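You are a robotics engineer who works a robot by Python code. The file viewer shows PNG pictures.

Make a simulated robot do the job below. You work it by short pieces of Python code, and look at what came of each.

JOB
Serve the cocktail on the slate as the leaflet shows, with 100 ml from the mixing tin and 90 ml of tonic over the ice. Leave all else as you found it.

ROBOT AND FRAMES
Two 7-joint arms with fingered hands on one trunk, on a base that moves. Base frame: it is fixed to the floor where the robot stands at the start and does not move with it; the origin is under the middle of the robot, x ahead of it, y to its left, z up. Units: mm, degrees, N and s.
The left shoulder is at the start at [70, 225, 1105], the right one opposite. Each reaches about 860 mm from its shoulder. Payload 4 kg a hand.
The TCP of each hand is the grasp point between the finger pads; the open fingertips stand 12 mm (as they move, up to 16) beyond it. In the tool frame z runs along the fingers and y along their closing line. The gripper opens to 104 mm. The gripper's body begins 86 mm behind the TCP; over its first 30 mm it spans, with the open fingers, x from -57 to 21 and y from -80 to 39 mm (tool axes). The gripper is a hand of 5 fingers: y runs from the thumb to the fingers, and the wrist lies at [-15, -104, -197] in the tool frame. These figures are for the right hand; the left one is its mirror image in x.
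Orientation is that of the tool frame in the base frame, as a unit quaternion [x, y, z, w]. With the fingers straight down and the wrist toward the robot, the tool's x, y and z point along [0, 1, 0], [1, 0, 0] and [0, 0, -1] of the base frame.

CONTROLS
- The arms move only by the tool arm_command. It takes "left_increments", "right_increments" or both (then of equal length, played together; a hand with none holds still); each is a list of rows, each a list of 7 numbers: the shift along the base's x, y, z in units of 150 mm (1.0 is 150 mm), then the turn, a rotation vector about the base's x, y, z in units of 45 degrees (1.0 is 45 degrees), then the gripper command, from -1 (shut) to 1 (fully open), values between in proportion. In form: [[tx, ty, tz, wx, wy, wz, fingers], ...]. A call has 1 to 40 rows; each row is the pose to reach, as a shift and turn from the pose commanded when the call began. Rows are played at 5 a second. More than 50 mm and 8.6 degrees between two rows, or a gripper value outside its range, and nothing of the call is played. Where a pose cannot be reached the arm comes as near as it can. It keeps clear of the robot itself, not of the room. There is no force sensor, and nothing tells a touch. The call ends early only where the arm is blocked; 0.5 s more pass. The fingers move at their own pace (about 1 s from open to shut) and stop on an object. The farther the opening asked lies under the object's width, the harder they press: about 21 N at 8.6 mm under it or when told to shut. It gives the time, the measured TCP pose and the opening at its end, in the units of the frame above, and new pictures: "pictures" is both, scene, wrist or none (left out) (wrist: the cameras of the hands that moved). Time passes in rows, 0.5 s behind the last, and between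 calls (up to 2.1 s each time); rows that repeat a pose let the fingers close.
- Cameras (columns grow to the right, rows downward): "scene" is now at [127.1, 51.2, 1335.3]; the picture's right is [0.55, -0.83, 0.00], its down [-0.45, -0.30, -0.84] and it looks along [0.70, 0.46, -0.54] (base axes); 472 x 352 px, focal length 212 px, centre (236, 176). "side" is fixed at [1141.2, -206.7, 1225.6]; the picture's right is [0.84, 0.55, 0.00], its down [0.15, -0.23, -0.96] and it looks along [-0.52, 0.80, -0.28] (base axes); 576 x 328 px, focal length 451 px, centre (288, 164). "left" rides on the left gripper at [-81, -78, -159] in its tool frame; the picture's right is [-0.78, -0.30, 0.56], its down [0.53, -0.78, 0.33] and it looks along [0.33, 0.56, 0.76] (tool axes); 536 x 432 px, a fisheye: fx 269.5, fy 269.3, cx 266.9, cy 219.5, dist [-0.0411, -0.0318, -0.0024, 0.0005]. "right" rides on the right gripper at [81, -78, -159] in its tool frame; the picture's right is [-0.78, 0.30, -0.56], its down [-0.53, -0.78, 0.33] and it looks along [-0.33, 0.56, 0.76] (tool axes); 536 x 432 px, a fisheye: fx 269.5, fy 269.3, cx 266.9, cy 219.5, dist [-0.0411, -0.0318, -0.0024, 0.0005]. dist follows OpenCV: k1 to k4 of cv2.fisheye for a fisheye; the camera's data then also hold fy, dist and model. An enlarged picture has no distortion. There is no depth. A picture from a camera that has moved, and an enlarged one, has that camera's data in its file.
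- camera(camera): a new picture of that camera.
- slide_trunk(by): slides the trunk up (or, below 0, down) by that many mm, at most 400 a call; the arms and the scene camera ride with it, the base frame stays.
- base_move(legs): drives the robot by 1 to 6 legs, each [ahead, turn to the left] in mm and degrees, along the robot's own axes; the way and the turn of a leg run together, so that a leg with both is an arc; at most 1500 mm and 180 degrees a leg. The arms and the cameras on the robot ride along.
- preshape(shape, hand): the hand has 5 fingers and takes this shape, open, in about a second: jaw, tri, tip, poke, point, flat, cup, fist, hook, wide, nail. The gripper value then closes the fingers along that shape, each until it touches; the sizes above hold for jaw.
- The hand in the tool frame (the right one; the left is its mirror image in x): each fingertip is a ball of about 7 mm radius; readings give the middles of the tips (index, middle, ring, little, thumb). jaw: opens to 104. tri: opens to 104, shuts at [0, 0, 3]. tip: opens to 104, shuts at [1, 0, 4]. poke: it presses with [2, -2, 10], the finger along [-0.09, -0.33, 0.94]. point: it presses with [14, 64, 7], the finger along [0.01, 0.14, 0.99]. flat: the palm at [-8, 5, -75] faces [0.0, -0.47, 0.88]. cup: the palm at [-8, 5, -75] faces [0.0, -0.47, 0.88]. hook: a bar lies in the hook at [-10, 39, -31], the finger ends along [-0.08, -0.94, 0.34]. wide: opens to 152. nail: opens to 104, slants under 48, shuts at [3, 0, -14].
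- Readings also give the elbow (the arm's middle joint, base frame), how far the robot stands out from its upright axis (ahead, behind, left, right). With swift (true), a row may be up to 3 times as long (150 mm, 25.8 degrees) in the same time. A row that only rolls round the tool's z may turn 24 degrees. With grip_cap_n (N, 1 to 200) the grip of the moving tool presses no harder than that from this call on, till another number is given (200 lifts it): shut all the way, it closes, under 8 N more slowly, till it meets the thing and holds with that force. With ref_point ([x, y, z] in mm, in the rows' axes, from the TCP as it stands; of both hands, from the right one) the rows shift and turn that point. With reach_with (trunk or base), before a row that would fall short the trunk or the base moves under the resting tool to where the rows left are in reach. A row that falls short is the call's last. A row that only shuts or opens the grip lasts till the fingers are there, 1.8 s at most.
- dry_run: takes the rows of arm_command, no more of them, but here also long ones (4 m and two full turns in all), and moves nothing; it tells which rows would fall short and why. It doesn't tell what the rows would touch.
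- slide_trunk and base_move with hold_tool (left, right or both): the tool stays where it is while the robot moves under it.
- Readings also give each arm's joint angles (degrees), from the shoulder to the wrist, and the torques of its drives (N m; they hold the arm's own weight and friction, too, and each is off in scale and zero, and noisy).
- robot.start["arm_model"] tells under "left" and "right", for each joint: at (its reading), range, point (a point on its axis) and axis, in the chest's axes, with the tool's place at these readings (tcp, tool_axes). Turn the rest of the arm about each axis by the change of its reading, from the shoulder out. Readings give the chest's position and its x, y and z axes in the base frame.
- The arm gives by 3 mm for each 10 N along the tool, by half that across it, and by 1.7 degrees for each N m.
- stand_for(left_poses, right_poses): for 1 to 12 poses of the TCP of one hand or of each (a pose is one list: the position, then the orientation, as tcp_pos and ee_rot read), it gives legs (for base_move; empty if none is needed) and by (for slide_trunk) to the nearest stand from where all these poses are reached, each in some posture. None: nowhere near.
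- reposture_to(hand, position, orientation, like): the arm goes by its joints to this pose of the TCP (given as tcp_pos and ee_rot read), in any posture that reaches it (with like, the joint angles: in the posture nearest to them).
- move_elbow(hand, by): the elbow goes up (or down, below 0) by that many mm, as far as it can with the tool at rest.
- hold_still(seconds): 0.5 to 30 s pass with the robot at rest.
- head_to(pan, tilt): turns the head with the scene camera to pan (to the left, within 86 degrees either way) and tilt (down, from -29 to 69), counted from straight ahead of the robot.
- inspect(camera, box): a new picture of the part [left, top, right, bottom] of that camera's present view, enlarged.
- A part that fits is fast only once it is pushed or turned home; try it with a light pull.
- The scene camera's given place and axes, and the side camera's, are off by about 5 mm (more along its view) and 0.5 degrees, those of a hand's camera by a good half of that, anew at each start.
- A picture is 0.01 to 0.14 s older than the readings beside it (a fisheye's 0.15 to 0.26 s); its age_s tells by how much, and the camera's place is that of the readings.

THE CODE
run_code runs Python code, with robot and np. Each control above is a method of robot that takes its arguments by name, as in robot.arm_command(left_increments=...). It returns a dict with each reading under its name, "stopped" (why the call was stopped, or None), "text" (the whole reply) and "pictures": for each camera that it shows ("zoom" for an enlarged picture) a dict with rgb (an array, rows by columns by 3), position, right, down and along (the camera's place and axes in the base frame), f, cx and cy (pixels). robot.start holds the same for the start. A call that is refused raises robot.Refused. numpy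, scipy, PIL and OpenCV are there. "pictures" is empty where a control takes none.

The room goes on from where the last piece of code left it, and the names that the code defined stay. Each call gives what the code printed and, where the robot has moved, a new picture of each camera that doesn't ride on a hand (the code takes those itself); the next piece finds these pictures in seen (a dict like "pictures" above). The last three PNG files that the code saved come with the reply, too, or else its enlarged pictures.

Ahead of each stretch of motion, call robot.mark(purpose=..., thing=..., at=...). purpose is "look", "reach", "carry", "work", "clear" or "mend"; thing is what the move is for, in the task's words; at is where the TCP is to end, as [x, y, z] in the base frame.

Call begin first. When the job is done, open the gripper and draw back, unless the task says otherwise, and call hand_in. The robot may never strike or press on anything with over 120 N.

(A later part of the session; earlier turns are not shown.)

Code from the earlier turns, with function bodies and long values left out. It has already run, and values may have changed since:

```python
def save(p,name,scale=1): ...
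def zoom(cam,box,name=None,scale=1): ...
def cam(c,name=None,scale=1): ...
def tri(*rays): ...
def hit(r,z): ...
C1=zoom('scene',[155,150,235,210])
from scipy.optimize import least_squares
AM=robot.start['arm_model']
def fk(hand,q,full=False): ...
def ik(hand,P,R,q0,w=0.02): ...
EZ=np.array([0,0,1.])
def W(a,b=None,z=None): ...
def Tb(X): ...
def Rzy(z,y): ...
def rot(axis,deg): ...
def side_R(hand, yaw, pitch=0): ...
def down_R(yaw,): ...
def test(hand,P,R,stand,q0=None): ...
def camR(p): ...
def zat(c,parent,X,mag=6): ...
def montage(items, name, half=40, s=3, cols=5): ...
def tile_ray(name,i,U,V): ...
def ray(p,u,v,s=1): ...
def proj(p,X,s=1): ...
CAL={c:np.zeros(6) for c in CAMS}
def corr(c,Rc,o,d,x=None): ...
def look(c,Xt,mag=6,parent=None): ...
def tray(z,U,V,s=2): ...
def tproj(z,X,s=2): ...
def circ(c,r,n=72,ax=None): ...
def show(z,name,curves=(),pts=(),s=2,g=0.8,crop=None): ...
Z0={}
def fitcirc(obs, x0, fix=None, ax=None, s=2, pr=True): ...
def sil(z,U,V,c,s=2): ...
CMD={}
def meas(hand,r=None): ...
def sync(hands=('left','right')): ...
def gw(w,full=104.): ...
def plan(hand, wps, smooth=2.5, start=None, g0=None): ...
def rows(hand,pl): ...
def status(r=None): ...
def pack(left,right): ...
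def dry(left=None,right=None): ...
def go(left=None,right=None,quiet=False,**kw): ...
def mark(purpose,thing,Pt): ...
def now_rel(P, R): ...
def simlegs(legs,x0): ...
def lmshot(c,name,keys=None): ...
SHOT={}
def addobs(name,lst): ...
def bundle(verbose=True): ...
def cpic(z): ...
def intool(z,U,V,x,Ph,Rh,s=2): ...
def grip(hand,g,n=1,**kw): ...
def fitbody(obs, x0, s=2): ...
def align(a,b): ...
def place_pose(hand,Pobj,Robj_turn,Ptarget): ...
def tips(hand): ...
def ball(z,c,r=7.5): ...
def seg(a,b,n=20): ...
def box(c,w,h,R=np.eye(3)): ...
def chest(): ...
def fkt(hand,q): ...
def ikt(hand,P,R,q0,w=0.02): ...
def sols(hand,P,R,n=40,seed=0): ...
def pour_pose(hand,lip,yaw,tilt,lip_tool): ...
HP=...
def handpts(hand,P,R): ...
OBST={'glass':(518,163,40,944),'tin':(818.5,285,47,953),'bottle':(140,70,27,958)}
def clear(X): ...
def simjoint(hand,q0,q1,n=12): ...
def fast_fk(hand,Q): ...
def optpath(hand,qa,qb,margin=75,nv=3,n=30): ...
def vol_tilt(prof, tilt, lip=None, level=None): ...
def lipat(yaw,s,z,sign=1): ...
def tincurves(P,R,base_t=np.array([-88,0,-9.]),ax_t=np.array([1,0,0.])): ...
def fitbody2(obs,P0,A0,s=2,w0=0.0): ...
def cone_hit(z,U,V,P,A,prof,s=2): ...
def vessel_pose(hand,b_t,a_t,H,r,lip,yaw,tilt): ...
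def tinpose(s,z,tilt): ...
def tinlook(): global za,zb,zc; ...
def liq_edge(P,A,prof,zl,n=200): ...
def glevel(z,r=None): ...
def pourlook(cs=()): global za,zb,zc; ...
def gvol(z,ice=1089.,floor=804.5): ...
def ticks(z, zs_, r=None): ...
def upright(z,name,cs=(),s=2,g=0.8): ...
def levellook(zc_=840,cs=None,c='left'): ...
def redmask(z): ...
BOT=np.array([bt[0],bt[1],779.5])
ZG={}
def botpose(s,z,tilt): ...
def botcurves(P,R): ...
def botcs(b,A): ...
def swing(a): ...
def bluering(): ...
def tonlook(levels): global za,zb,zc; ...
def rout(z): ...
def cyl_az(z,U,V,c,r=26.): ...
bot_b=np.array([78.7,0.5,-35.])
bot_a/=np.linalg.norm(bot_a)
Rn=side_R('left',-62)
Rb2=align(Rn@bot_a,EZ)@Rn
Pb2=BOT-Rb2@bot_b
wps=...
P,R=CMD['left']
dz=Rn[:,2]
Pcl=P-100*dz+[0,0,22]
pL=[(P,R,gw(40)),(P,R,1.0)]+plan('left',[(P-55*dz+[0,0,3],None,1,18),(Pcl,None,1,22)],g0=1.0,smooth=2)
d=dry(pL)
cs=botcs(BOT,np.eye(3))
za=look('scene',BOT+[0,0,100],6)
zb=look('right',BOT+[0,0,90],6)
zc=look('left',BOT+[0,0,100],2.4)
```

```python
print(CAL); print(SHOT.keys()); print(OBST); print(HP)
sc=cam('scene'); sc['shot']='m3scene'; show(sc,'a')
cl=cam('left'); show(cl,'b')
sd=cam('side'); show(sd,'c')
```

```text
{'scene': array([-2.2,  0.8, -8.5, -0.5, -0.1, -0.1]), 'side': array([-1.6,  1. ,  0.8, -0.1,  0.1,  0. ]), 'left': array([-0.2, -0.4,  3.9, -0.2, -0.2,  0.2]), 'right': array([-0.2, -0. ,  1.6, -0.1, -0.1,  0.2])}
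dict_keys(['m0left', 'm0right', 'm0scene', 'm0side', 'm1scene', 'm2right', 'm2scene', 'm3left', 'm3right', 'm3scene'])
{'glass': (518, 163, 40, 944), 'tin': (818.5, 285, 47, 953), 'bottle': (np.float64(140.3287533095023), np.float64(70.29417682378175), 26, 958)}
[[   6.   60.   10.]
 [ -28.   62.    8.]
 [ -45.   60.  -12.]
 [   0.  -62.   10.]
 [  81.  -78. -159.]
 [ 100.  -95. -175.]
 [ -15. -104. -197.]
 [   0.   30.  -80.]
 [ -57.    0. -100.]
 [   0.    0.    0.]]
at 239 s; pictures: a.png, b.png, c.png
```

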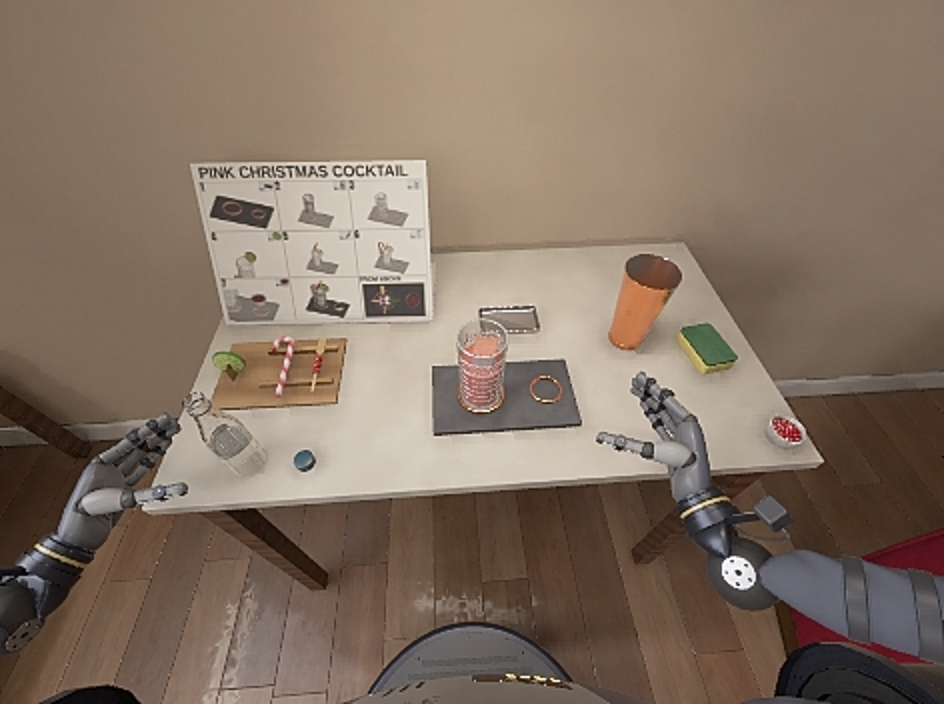

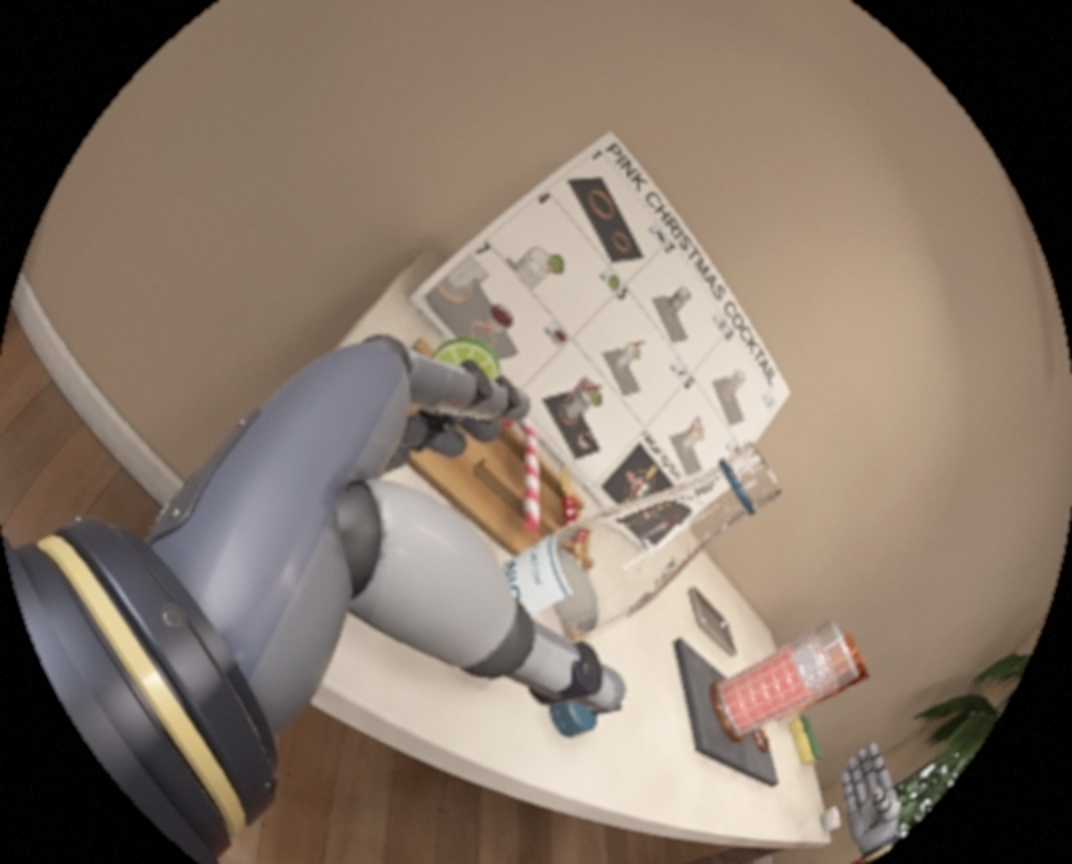

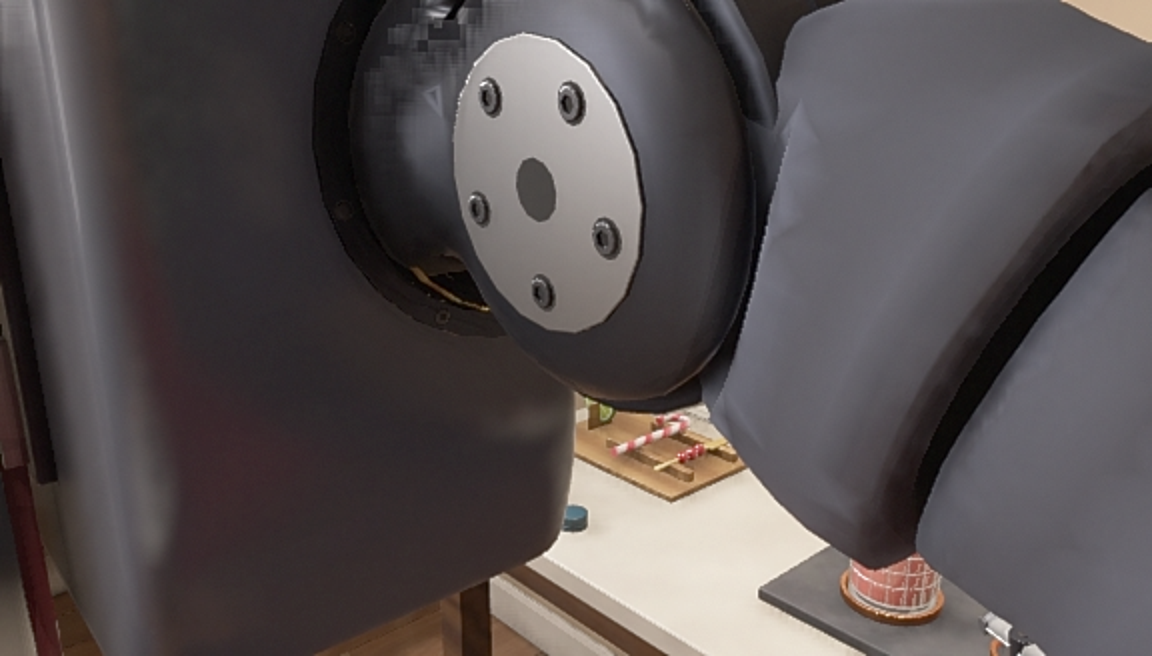

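```python
LP=np.array([80,240,826.])
zl={}
zl['scene']=look('scene',LP,6); zl['scene']['shot']='m3scene'
zl['left']=look('left',LP,5)
zl['side']=look('side',LP,6)
show(zl['scene'],'a'); show(zl['left'],'b'); show(zl['side'],'c')
print([ (k,v.get('shot')) for k,v in ZG.items()], [(k,None if v is None else v.get('shot')) for k,v in Z0.items()])
```

```text
[(('lime', 'side'), None), (('lime', 'scene'), 'm3scene'), (('cane', 'side'), None), (('cane', 'scene'), 'm3scene'), (('pick', 'side'), None), (('pick', 'scene'), 'm3scene')] [(('gtop', 'side'), 'm0side'), (('gtop', 'scene'), 'm0scene'), (('gtop', 'left'), 'm0left'), (('gtop', 'right'), 'm0right'), (('gbot', 'side'), 'm0side'), (('gbot', 'scene'), 'm0scene'), (('gbot', 'left'), 'm0left'), (('gbot', 'right'), 'm0right'), (('glass', 'side'), 'm0side'), (('glass', 'scene'), 'm0scene'), (('glass', 'left'), 'm0left'), (('glass', 'right'), 'm0right'), (('btop', 'side'), 'm0side'), (('btop', 'scene'), 'm0scene'), (('btop', 'left'), 'm0left'), (('btop', 'right'), 'm0right'), (('bbot', 'side'), 'm0side'), (('bbot', 'scene'), 'm0scene'), (('bbot', 'left'), 'm0left'), (('bbot', 'right'), 'm0right'), (('bottle', 'side'), 'm0side'), (('bottle', 'scene'), 'm0scene'), (('bottle', 'left'), 'm0left'), (('bottle', 'right'), 'm0right'), (('ice', 'side'), 'm0side'), (('ice', 'scene'), 'm0scene'), (('ice', 'left'), 'm0left'), (('ice', 'right'), 'm0right'), (('ring', 'side'), 'm0side'), (('ring', 'scene'), 'm0scene'), (('ring', 'left'), 'm0left'), (('ring', 'right'), 'm0right'), (('lime', 'side'), 'm0side'), (('lime', 'scene'), 'm0scene'), (('lime', 'left'), 'm0left'), (('lime', 'right'), 'm0right'), (('cane', 'side'), 'm0side'), (('cane', 'scene'), 'm0scene'), (('cane', 'left'), 'm0left'), (('cane', 'right'), 'm0right'), (('pick', 'side'),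 'm0side'), (('pick', 'scene'), 'm0scene'), (('pick', 'left'), 'm0left'), (('pick', 'right'), 'm0right')]
at 241 s; pictures: a.png, b.png, c.png
```

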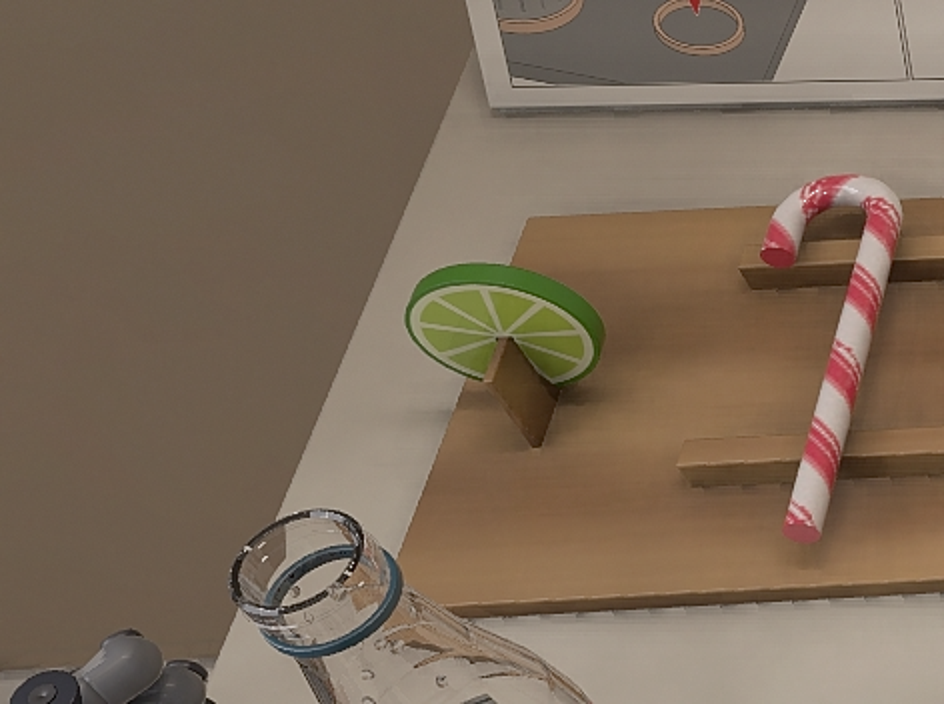

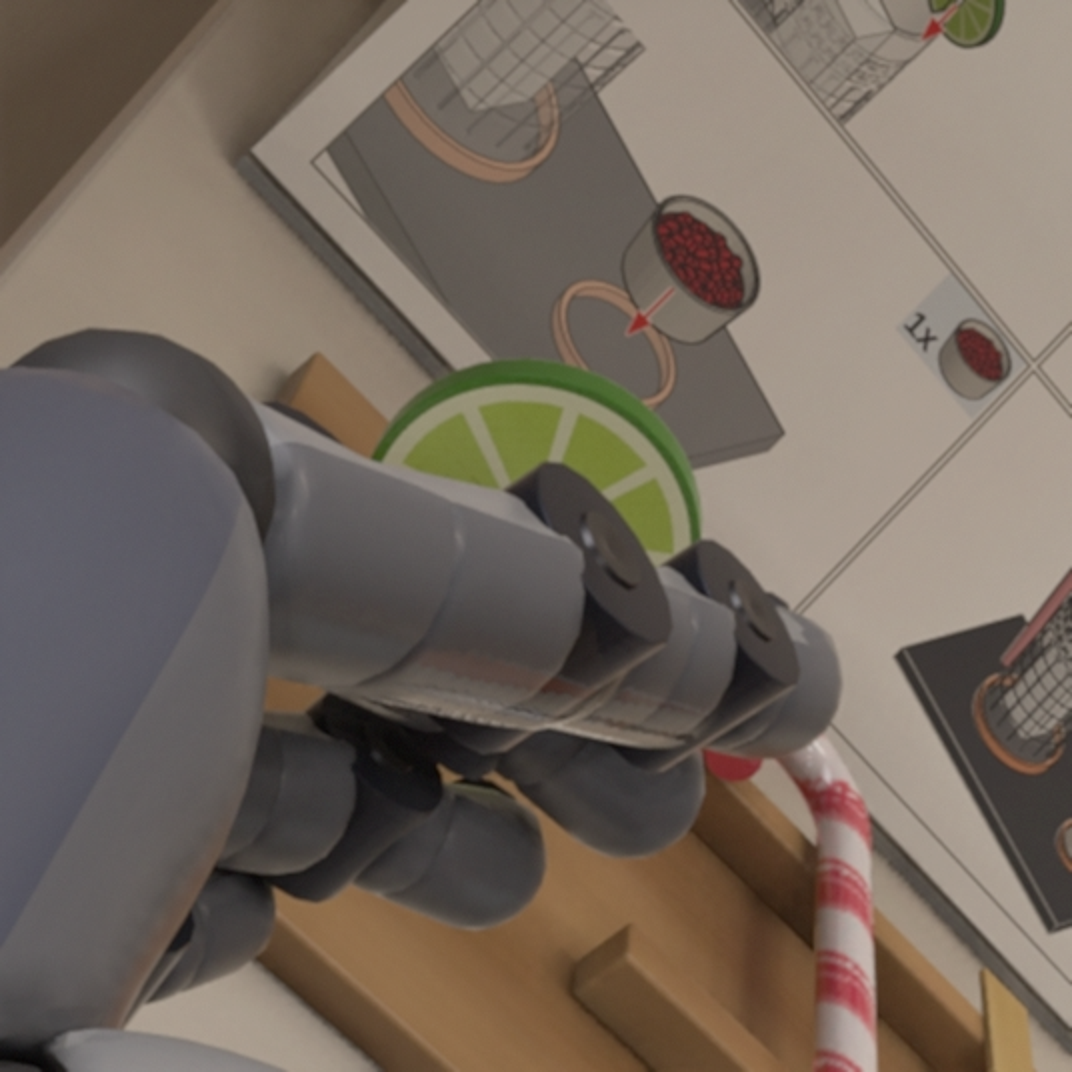

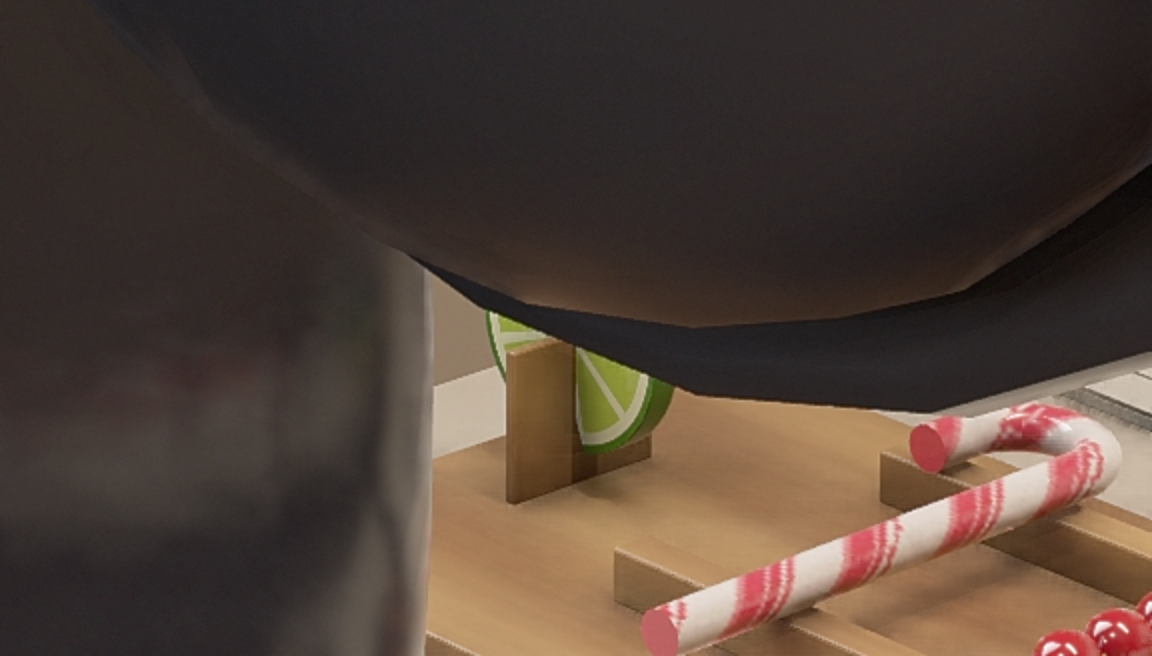

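```python
show(Z0['lime','side'],'a'); show(Z0['lime','left'],'b'); show(Z0['lime','scene'],'c')
for c in ['side','left','scene','right']:
    z=Z0['lime',c]
    if z is not None: print(c,Tb(cpic(z)['position']),z['f'])
```

```text
side [ 839.5 -477.4 1224.5] 2703.5
left [-167.9  -73.4 1132.7] 1496.6
scene [-212.1 -501.4 1339.3] 1265.7
right [  50.5 -307.3 1227.2] 302.7
at 241 s; pictures: a.png, b.png, c.png
```

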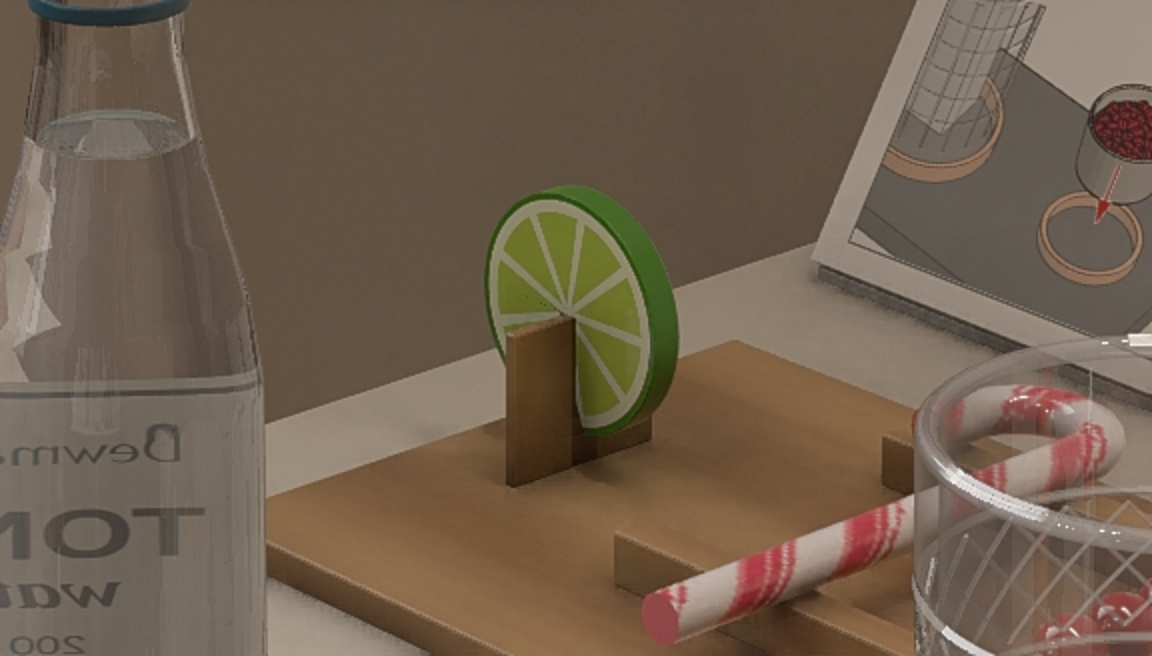

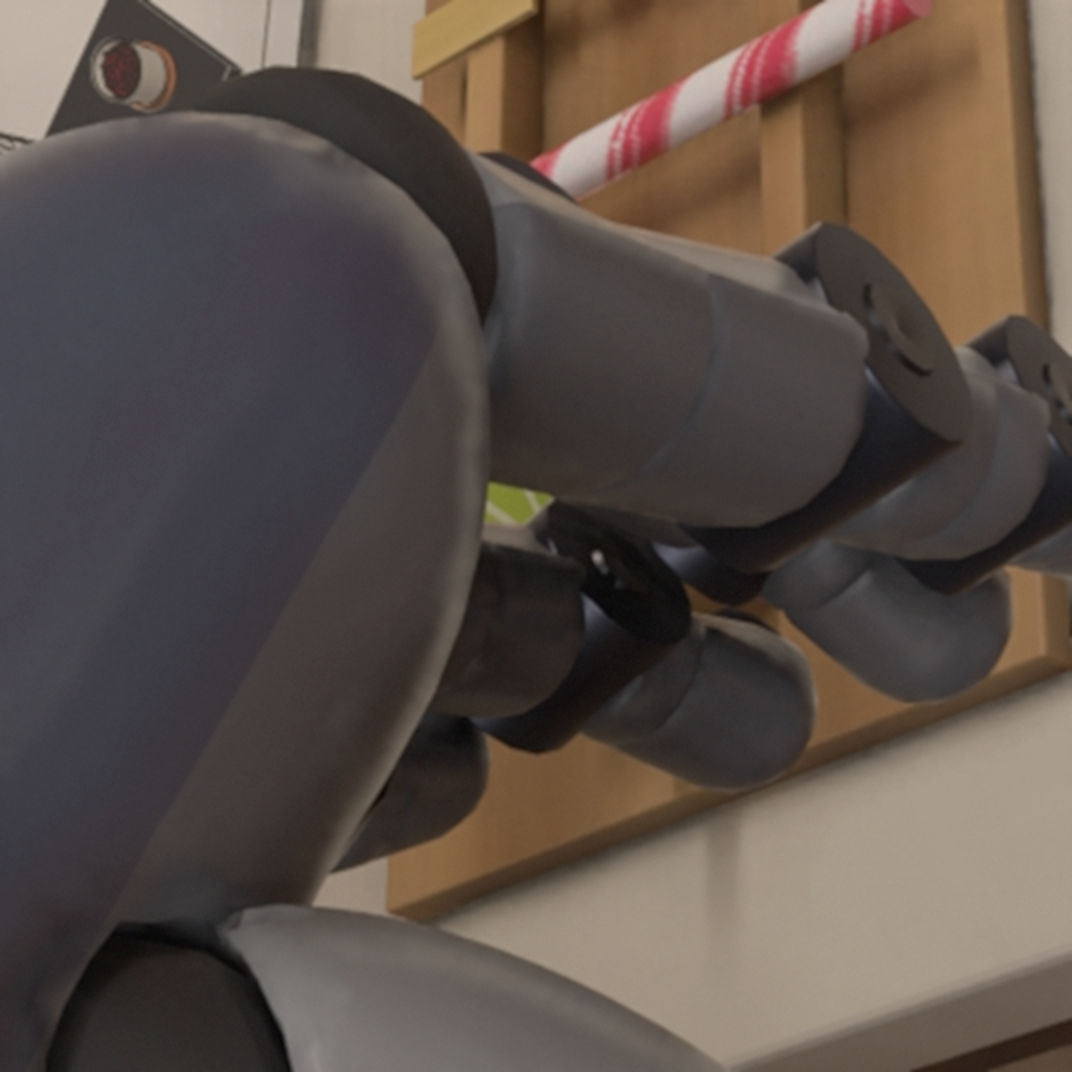

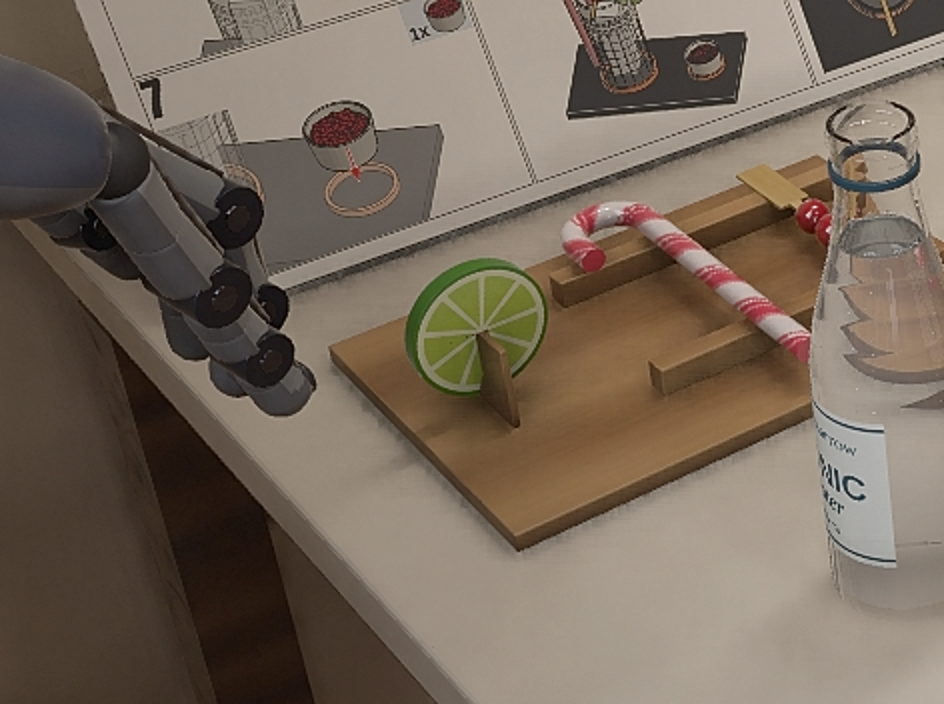

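```python
A=Z0['lime','side']; B=Z0['lime','scene']; C=zl['scene']
print('centre',tri(tray(A,569,314),tray(B,481,333),tray(C,504,337)))
print('blade top near',tri(tray(A,510,334),tray(B,504,351),tray(C,488,380)))
print('blade bot near',tri(tray(A,511,487),tray(B,517,428),tray(C,535,447)))
print('blade bot far',hit(tray(A,651,440),788))
obs=[(A,[(486,275),(497,222),(535,194),(580,208),(620,250),(648,310),(654,360),(640,415),(600,436),(495,335)]),
     (B,[(415,350),(425,310),(455,280),(495,269),(535,285),(549,318),(538,355),(515,378),(460,396),(428,382)]),
     (C,[(405,318),(420,290),(460,280),(510,283),(560,305),(592,335),(597,358),(580,380),(470,378),(425,355)])]
def fitface(obs,x0):
    def f(x):
        r=[]
        ax=rot([0,0,1],x[4])@rot([1,0,0],90+x[5])
        for z,pts in obs:
            uv=tproj(z,circ(x[:3],x[3],720,ax)); c=uv.mean(0)
            for p in pts:
                p=np.array(p,float); i=min(np.argmin(np.linalg.norm(uv-p,axis=1)),719); t=uv[i+1]-uv[i-1 if i else 719]; n=np.array([t[1],-t[0]])/np.linalg.norm(t)
                r.append((p-uv[i])@n*np.sign((uv[i]-c)@n))
        return np.array(r)
    s=least_squares(f,x0); print(s.x,np.sqrt(np.mean(s.fun**2))); return s.x
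x=fitface(obs,[80,237,826,25,0,0])
ax=rot([0,0,1],x[4])@rot([1,0,0],90+x[5])
cv=[circ(x[:3],x[3],72,ax),circ(x[:3]+rot([0,0,1],x[4])@np.array([0,7,0]),x[3],72,ax)]
def showc(z,name,X,curves=(),pts=(),half=260,s=4,g=0.8):
    u,v=tproj(z,X,s)[0]; show(z,name,curves,pts,s=s,g=g,crop=(int(u-half),int(v-half),int(u+half),int(v+half)))
showc(A,'a',x[:3],cv,[x[:3]],half=330);showc(B,'b',x[:3],cv,[x[:3]]);showc(C,'c',x[:3],cv,[x[:3]])
```

```text
centre (array([ 75.4, 239.8, 822. ]), [0.2, 0.2, 0.1])
blade top near (array([ 75.8, 223.1, 822.4]), [0.3, 0.1, 0.3])
blade bot near (array([ 75.2, 223.6, 788.4]), [0.5, 0.3, 0.7])
blade bot far [ 76.3 263.1 788. ]
[ 75.3 239.9 821.6  25.9  -0.9   0.8] 2.461284382653447
at 241 s; pictures: a.png, b.png, c.png
```

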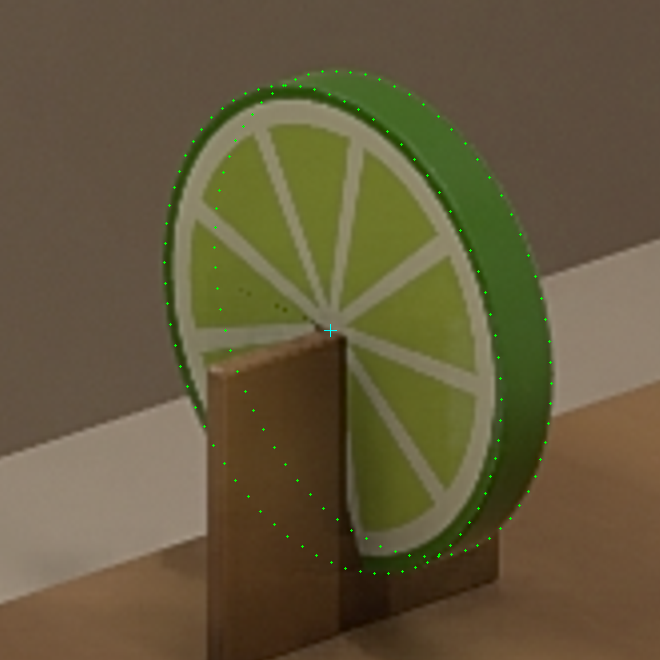

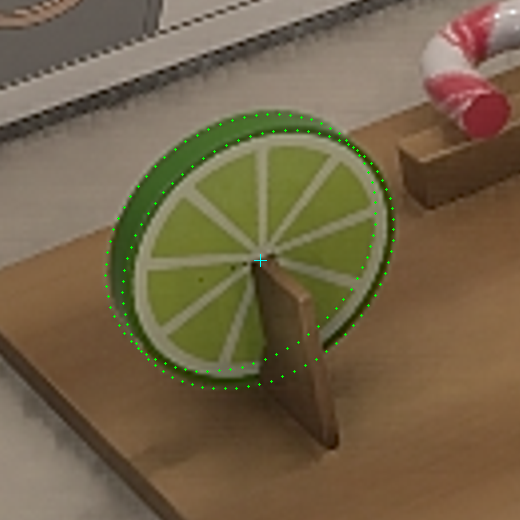

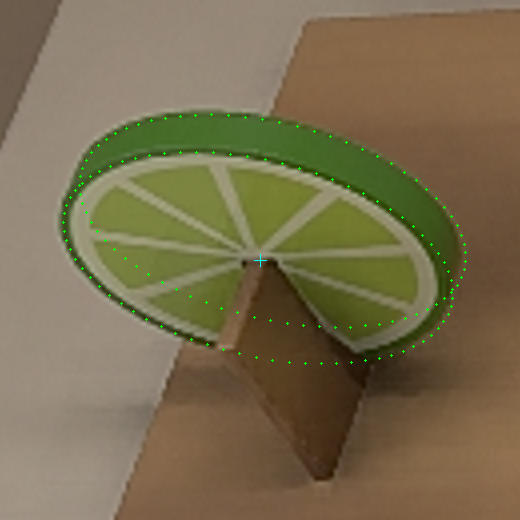

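```python
LIME=np.array([75.4,243.4,821.9])
zc={}
zc['scene']=look('scene',[200,240,805],6); zc['scene']['shot']='m3scene'
zc['side']=look('side',[200,240,805],6)
zc['left']=look('left',[200,240,805],4)
show(zc['scene'],'a'); show(zc['side'],'b'); show(zc['left'],'c')
```

```text
at 244 s; pictures: a.png, b.png, c.png
```

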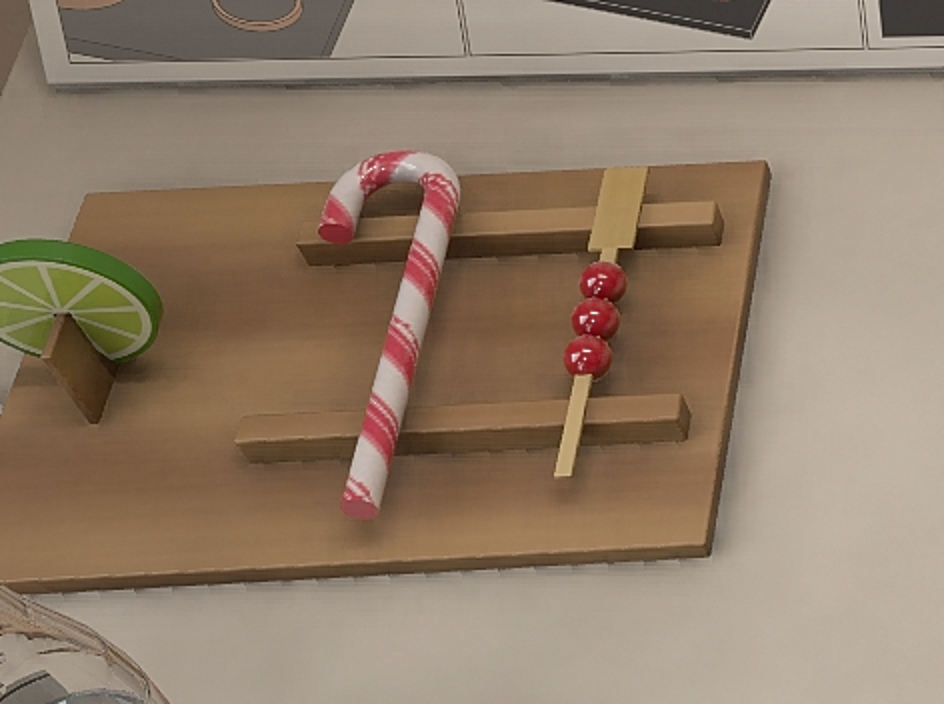

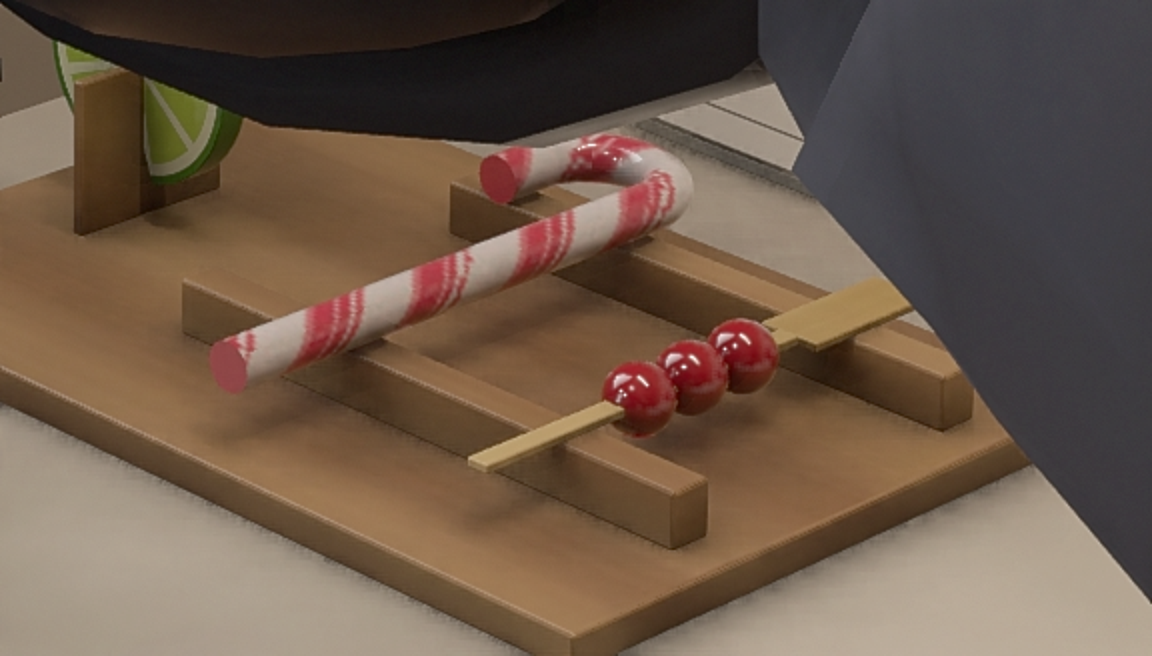

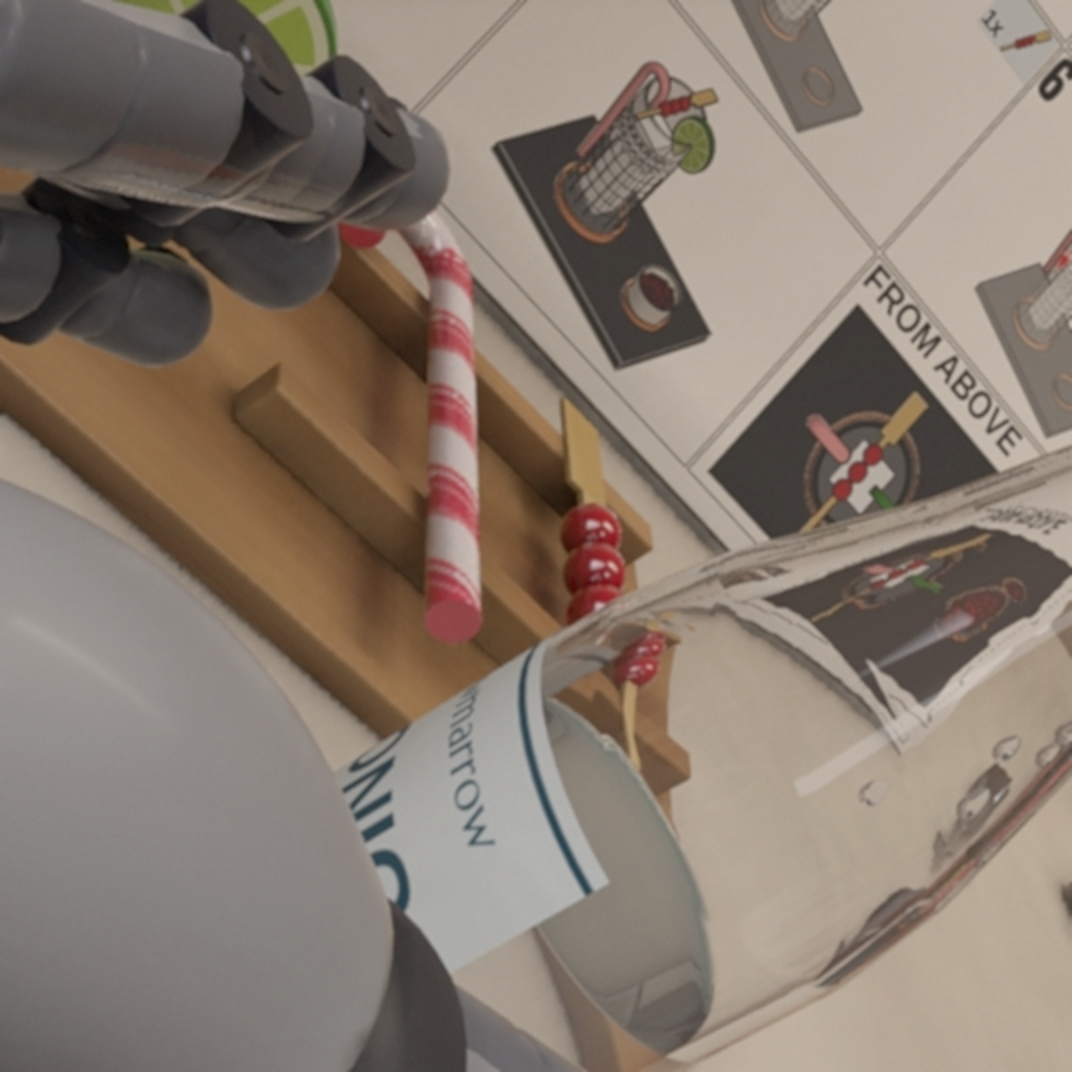

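```python
A,B,C=zc['scene'],zc['side'],zc['left']
print('cane tip',tri(tray(A,359,508),tray(B,228,366),tray(C,453,620)))
print('short end',tri(tray(A,335,233),tray(B,499,178)))
for n,(p,q) in enumerate([((588,357),(639,398)),((596,319),(692,377)),((603,283),(744,355))]): print('berry',tri(tray(A,*p),tray(B,*q)))
print('pick tip',tri(tray(A,563,475),tray(B,478,462)))
print('paddle nr',tri(tray(A,633,247),tray(B,816,345)),tri(tray(A,588,247),tray(B,764,322)))
for p in [(606,168),(649,167)]: print(hit(tray(A,*p),802.5))
print('rail',tri(tray(A,686,418),tray(B,673,491)),tri(tray(A,686,440),tray(B,673,547)),tri(tray(A,720,222),tray(B,944,376)),tri(tray(A,235,440),tray(B,183,283)))
for p in [(415,151),(460,185),(322,215),(400,181),(420,195),(360,205)]: print(p,hit(tray(A,*p),806))
zf=look('scene',[340,400,860],6); show(zf,'a')
zf=look('scene',[360,430,915],6); show(zf,'b')
zf=look('left',[250,380,830],6); show(zf,'c')
```

```text
cane tip (array([170.2, 175.1, 805.6]), [0.2, 0.6, 0.7])
short end (array([139.7, 280.8, 804.8]), [0.2, 0.2])
berry (array([224.9, 229. , 800.8]), [0.1, 0.1])
berry (array([224.9, 243.8, 800.6]), [0.0, 0.0])
berry (array([225. , 258. , 800.8]), [0.3, 0.3])
pick tip (array([224.8, 185.5, 801.3]), [0.0, 0.0])
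paddle nr (array([232.2, 271. , 801.6]), [0.1, 0.1]) (array([218.1, 272.3, 801.2]), [0.0, 0.0])
[219.  304.2 802.5]
[232.7 303.6 802.5]
rail (array([257.8, 202.3, 802.2]), [0.8, 0.8]) (array([254.7, 204.9, 788.8]), [0.3, 0.3]) (array([257.8, 278.6, 801.7]), [0.8, 0.8]) (array([124.1, 207.3, 797.7]), [0.1, 0.1])
(415, 151) [158.1 312.6 806. ]
(460, 185) [175.4 296.9 806. ]
(322, 215) [134.5 287.3 806. ]
(400, 181) [156. 300. 806.]
(420, 195) [163.5 293.6 806. ]
(360, 205) [145.5 290.7 806. ]
at 247 s; pictures: a.png, b.png, c.png
```

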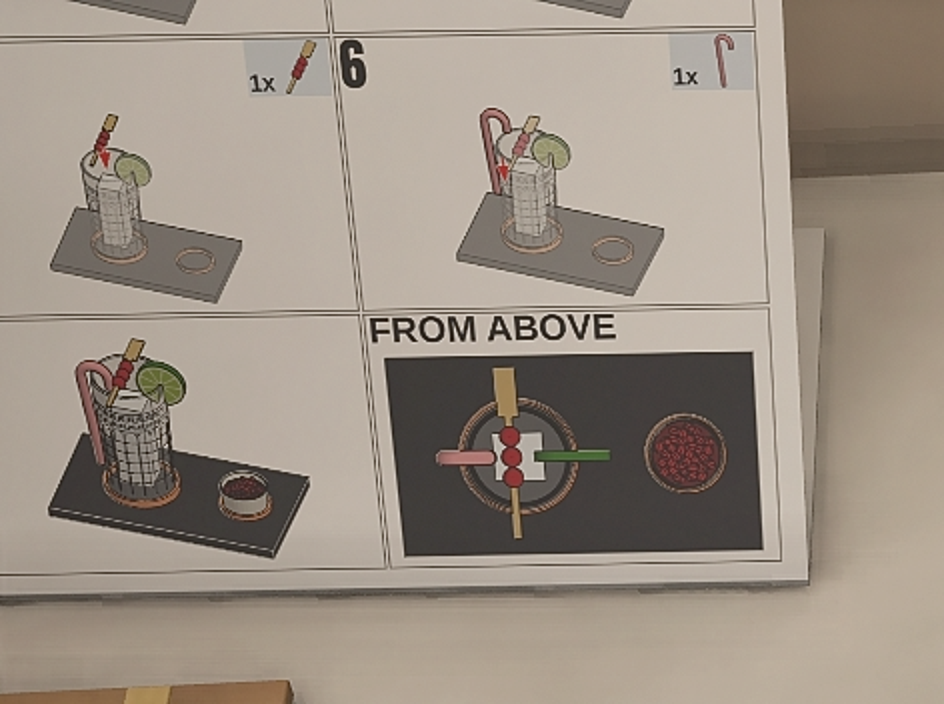

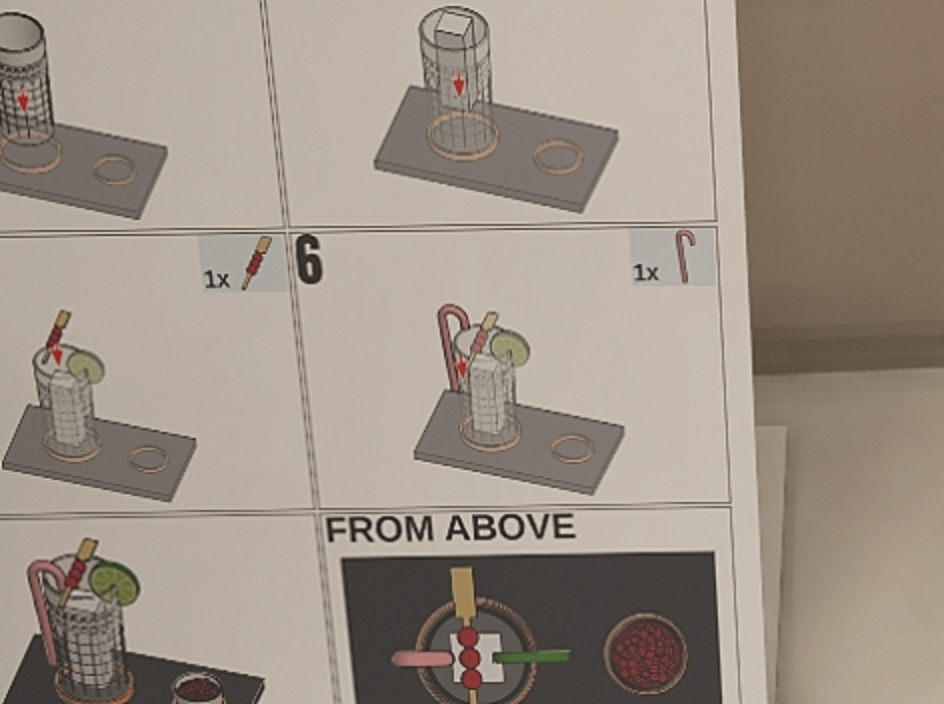

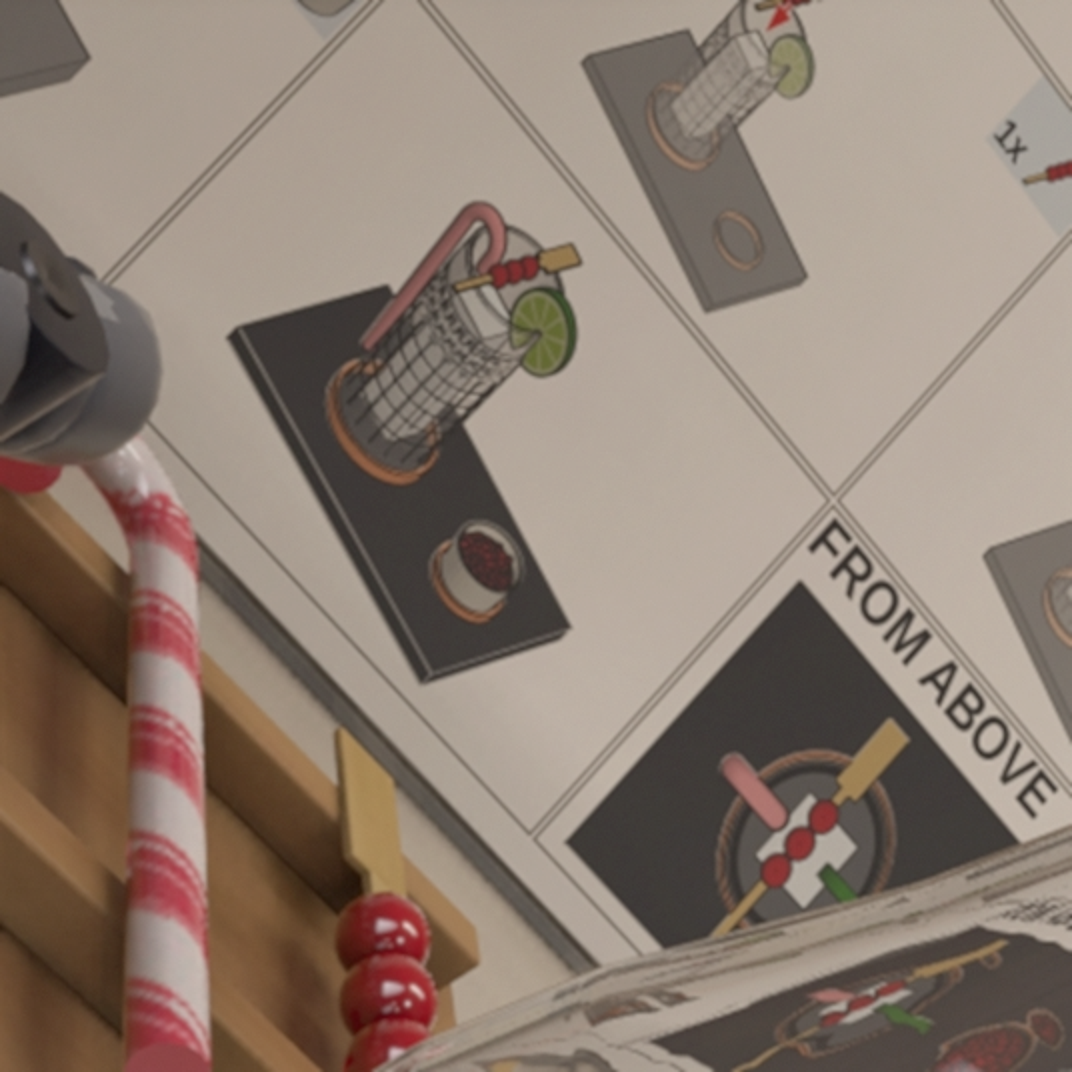

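```python
print(AM['left']['range'],AM['left']['at'])
np.set_printoptions(precision=1,suppress=True,linewidth=170)
def ps(hand,P,R,n=24):
    S=sols(hand,np.array(P,float),R,n)
    last=None
    for q,el,m in S:
        if last is None or np.abs(q-last).max()>15: print('   ',np.round(q),np.round(el),round(m)); last=q
    if not S: print('   none')
for name,P,R in [('lime',LIME+[0,0,14],down_R(0)),('lime rim',[555,163.7,958],down_R(0)),('pick',[225,258,803],down_R(-90)),('pick rim',[514,178,947],down_R(-90))]:
    print(name); ps('left',P,R)
```

```text
[[-66.0, 170.0], [-23.0, 147.0], [-147.0, 147.0], [2.0, 144.0], [-164.0, 164.0], [-115.0, 115.0], [-172.0, 172.0]] [-17.79, 58.3, 61.13, 116.57, 75.02, -99.61, -1.79]
lime
    [ 25.  22.  10.  83.  23. -75. -11.] [ 125. -149.  937.] 40
    [ 26.  42. -15.  83.  40. -64.   9.] [  33. -168.  991.] 51
    [ 32.   4.  31.  83.   6. -80. -31.] [ 217. -111.  935.] 27
    [ 36.  55. -40.  83.  50. -53.  21.] [ -12. -163. 1052.] 61
    [ 63. -17.  82.  83. -30. -72. -71.] [ 330.  -12. 1062.] 6
    [  26.   41.  -15.   83. -141.   64. -172.] [  35. -167.  989.] 0
    [  45.   59.  -55.   83. -127.   48. -154.] [ -24. -156. 1082.] 18
    [ 48. -12.  60.  83. 164.  78. 125.] [303. -51. 994.] 0
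    [  51.   61.  -65.   83. -125.   45. -150.] [ -29. -151. 1101.] 22
    [  63.   63.  -82.   83. -122.   39. -145.] [ -33. -141. 1130.] 27
    [ 92. -10. 125.  83. 129.  51.  82.] [ 294.   28. 1206.] 13
    [104.   3. 147.  83. 120.  36.  67.] [ 227.   25. 1269.] 0
lime rim
    [  32.  -23.  -32.   94.  -23. -102.   28.] [ 387. -127.  960.] 0
    [  46.   -6.  -50.   94.    3. -106.   51.] [303. -54. 990.] 9
    [ 113.   -2. -125.   94.   71.  -59.  107.] [ 284.    7. 1324.] 21
    [  32.  -23.  -31.   94.  157.  101. -152.] [ 389. -129.  960.] 0
    [  55.    0.  -60.   94. -164.  104. -117.] [ 269.  -22. 1026.] 0
    [  75.    7.  -82.   94. -141.   93.  -97.] [ 233.   21. 1125.] 22
    [  97.    5. -106.   94. -122.   76.  -82.] [ 242.   30. 1239.] 28
pick
    [ 52.  15.  -4.  36.  49. -94. -97.] [ 169.  -33. 1025.] 21
    [ 55.  23. -32.  36.  76. -86. -93.] [ 134.  -34. 1043.] 29
    [  68.   -4.   82.   36.  -40.  -96. -124.] [ 260.    8. 1082.] 19
    [  79.   -2.  119.   36.  -77.  -86. -130.] [ 251.   23. 1131.] 21
    [ 61.  -2.  58.  36. 164. 100.  63.] [ 248.   -6. 1053.] 0
    [ 63.  29. -66.  36. -74.  76.  87.] [ 108.  -28. 1078.] 34
    [ 69.  30. -86.  36. -56.  71.  84.] [ 103.  -20. 1101.] 34
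    [  75.   30. -105.   36.  -39.   67.   80.] [ 105.  -12. 1123.] 34
    [ 76.  -4. 108.  36. 114.  89.  51.] [ 257.   20. 1118.] 19
    [  77.   29. -111.   36.  -33.   66.   79.] [ 107.   -9. 1130.] 34
    [ 77.  -3. 113.  36. 109.  88.  51.] [ 255.   21. 1124.] 20
pick rim
    [  43.  -23.    2.   78.   19. -112.  -66.] [380. -79. 997.] 0
    [  46.   -6.  -21.   78.   46. -102.  -50.] [292. -51. 992.] 13
    [ 54.   8. -41.  78.  67. -88. -41.] [ 221.  -23. 1025.] 27
    [ 83.  21. -90.  78. -73.  55. 141.] [ 155.   16. 1168.] 31
    [  94.   19. -107.   78.  -57.   46.  135.] [ 163.   20. 1220.] 37
at 247 s; pictures: none, as the robot has not moved
```

```python
def iks(hand,P,R,q0,off=(0,0,0),yaw=0,w=0.01):
    c,A=chest(); c=c+np.array(off); A=rot([0,0,1],yaw)@A
    return ik(hand,A.T@(np.array(P,float)-c),A.T@R,np.array(q0,float),w)
def best(hand,P,R,off=(0,0,0),yaw=0,n=14,sg=None):
    rg=np.array(AM[hand]['range']); rs=np.random.RandomState(1); out=[]
    for i in range(n):
        q,e=iks(hand,P,R,rg[:,0]+(0.15+0.7*rs.rand(7))*(rg[:,1]-rg[:,0]),off,yaw,0.003)
        if e<1 and (sg is None or np.sign(q[5])==sg): out.append((np.minimum(q-rg[:,0],rg[:,1]-q).min(),q))
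    return max(out,key=lambda o:o[0]) if out else (-1,None)
for ro in (0,15,30,45):
    R=rot([0,1,0],-ro)@down_R(0)
    print('lime roll',ro,R[:,2],best('left',LIME+[0,0,14],R,sg=-1),best('left',[555,163.7,958],R,sg=-1))
for pi in (0,15,30):
    R=rot([1,0,0],pi)@down_R(-90)
    print('pick pitch',pi,R[:,2],best('left',[225,229,803],R,sg=-1),best('left',[514,149,947],R,sg=-1))
```

```text
lime roll 0 [ 0.  0. -1.] (np.float64(61.10851000034225), array([ 56.6,  61.9, -73.1,  82.9,  57. , -42.1,  32.2])) (np.float64(25.292573768728303), array([ 80.4,   7.4, -88. ,  94.2,  43.6, -89.7,  87.3]))
lime roll 15 [ 0.3  0.  -1. ] (np.float64(68.5019159946845), array([ 51.4,  62.6, -66.2,  75.5,  83.5, -36. ,  12.9])) (np.float64(39.12815709919885), array([ 81. ,  16.1, -90.5, 101.4,  43.4, -75. ,  97.2]))
lime roll 30 [ 0.5  0.  -0.9] (np.float64(53.66821972834082), array([ 27.1,  42.2,  -7.6,  65.2,  75.4, -61.3,  -7.8])) (np.float64(37.908119304212036), array([ 80.7,  23.8, -94.4, 106.1,  38.7, -58.7, 108.3]))
lime roll 45 [ 0.7  0.  -0.7] (np.float64(48.93378418000232), array([ 30.6,  39.8,  -4.5,  51.3,  89.6, -66.1, -17.4])) (np.float64(36.03261977875982), array([ 77.7,  29.9, -96.9, 108. ,  27.7, -43. , 121.7]))
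pick pitch 0 [ 0.  0. -1.] (np.float64(43.22663633497061), array([ 60.2,  37. , -68.9,  51.4, 108.2, -71.8, -87.1])) (np.float64(46.51144713773453), array([ 85. ,  23.5, -93.6,  86.3, 105.2, -51.6, -33.3]))
pick pitch 15 [ 0.   0.3 -1. ] (np.float64(59.53924148079205), array([ 53.8,  46.2, -66.6,  69.6, 104.4, -55.5, -88.1])) (np.float64(45.14950635611444), array([ 85.6,  27.2, -95.6,  98.9,  82.8, -43.6, -20.6]))
pick pitch 30 [ 0.   0.5 -0.9] (np.float64(62.714709363130325), array([ 46.4,  52.3, -64.2,  81.3, 100.4, -39.1, -92.8])) (np.float64(35.12879610841726), array([  95.3,   26.8, -110.9,  108.9,   52.9,  -33.1,    6.1]))
at 247 s; pictures: none, as the robot has not moved
```

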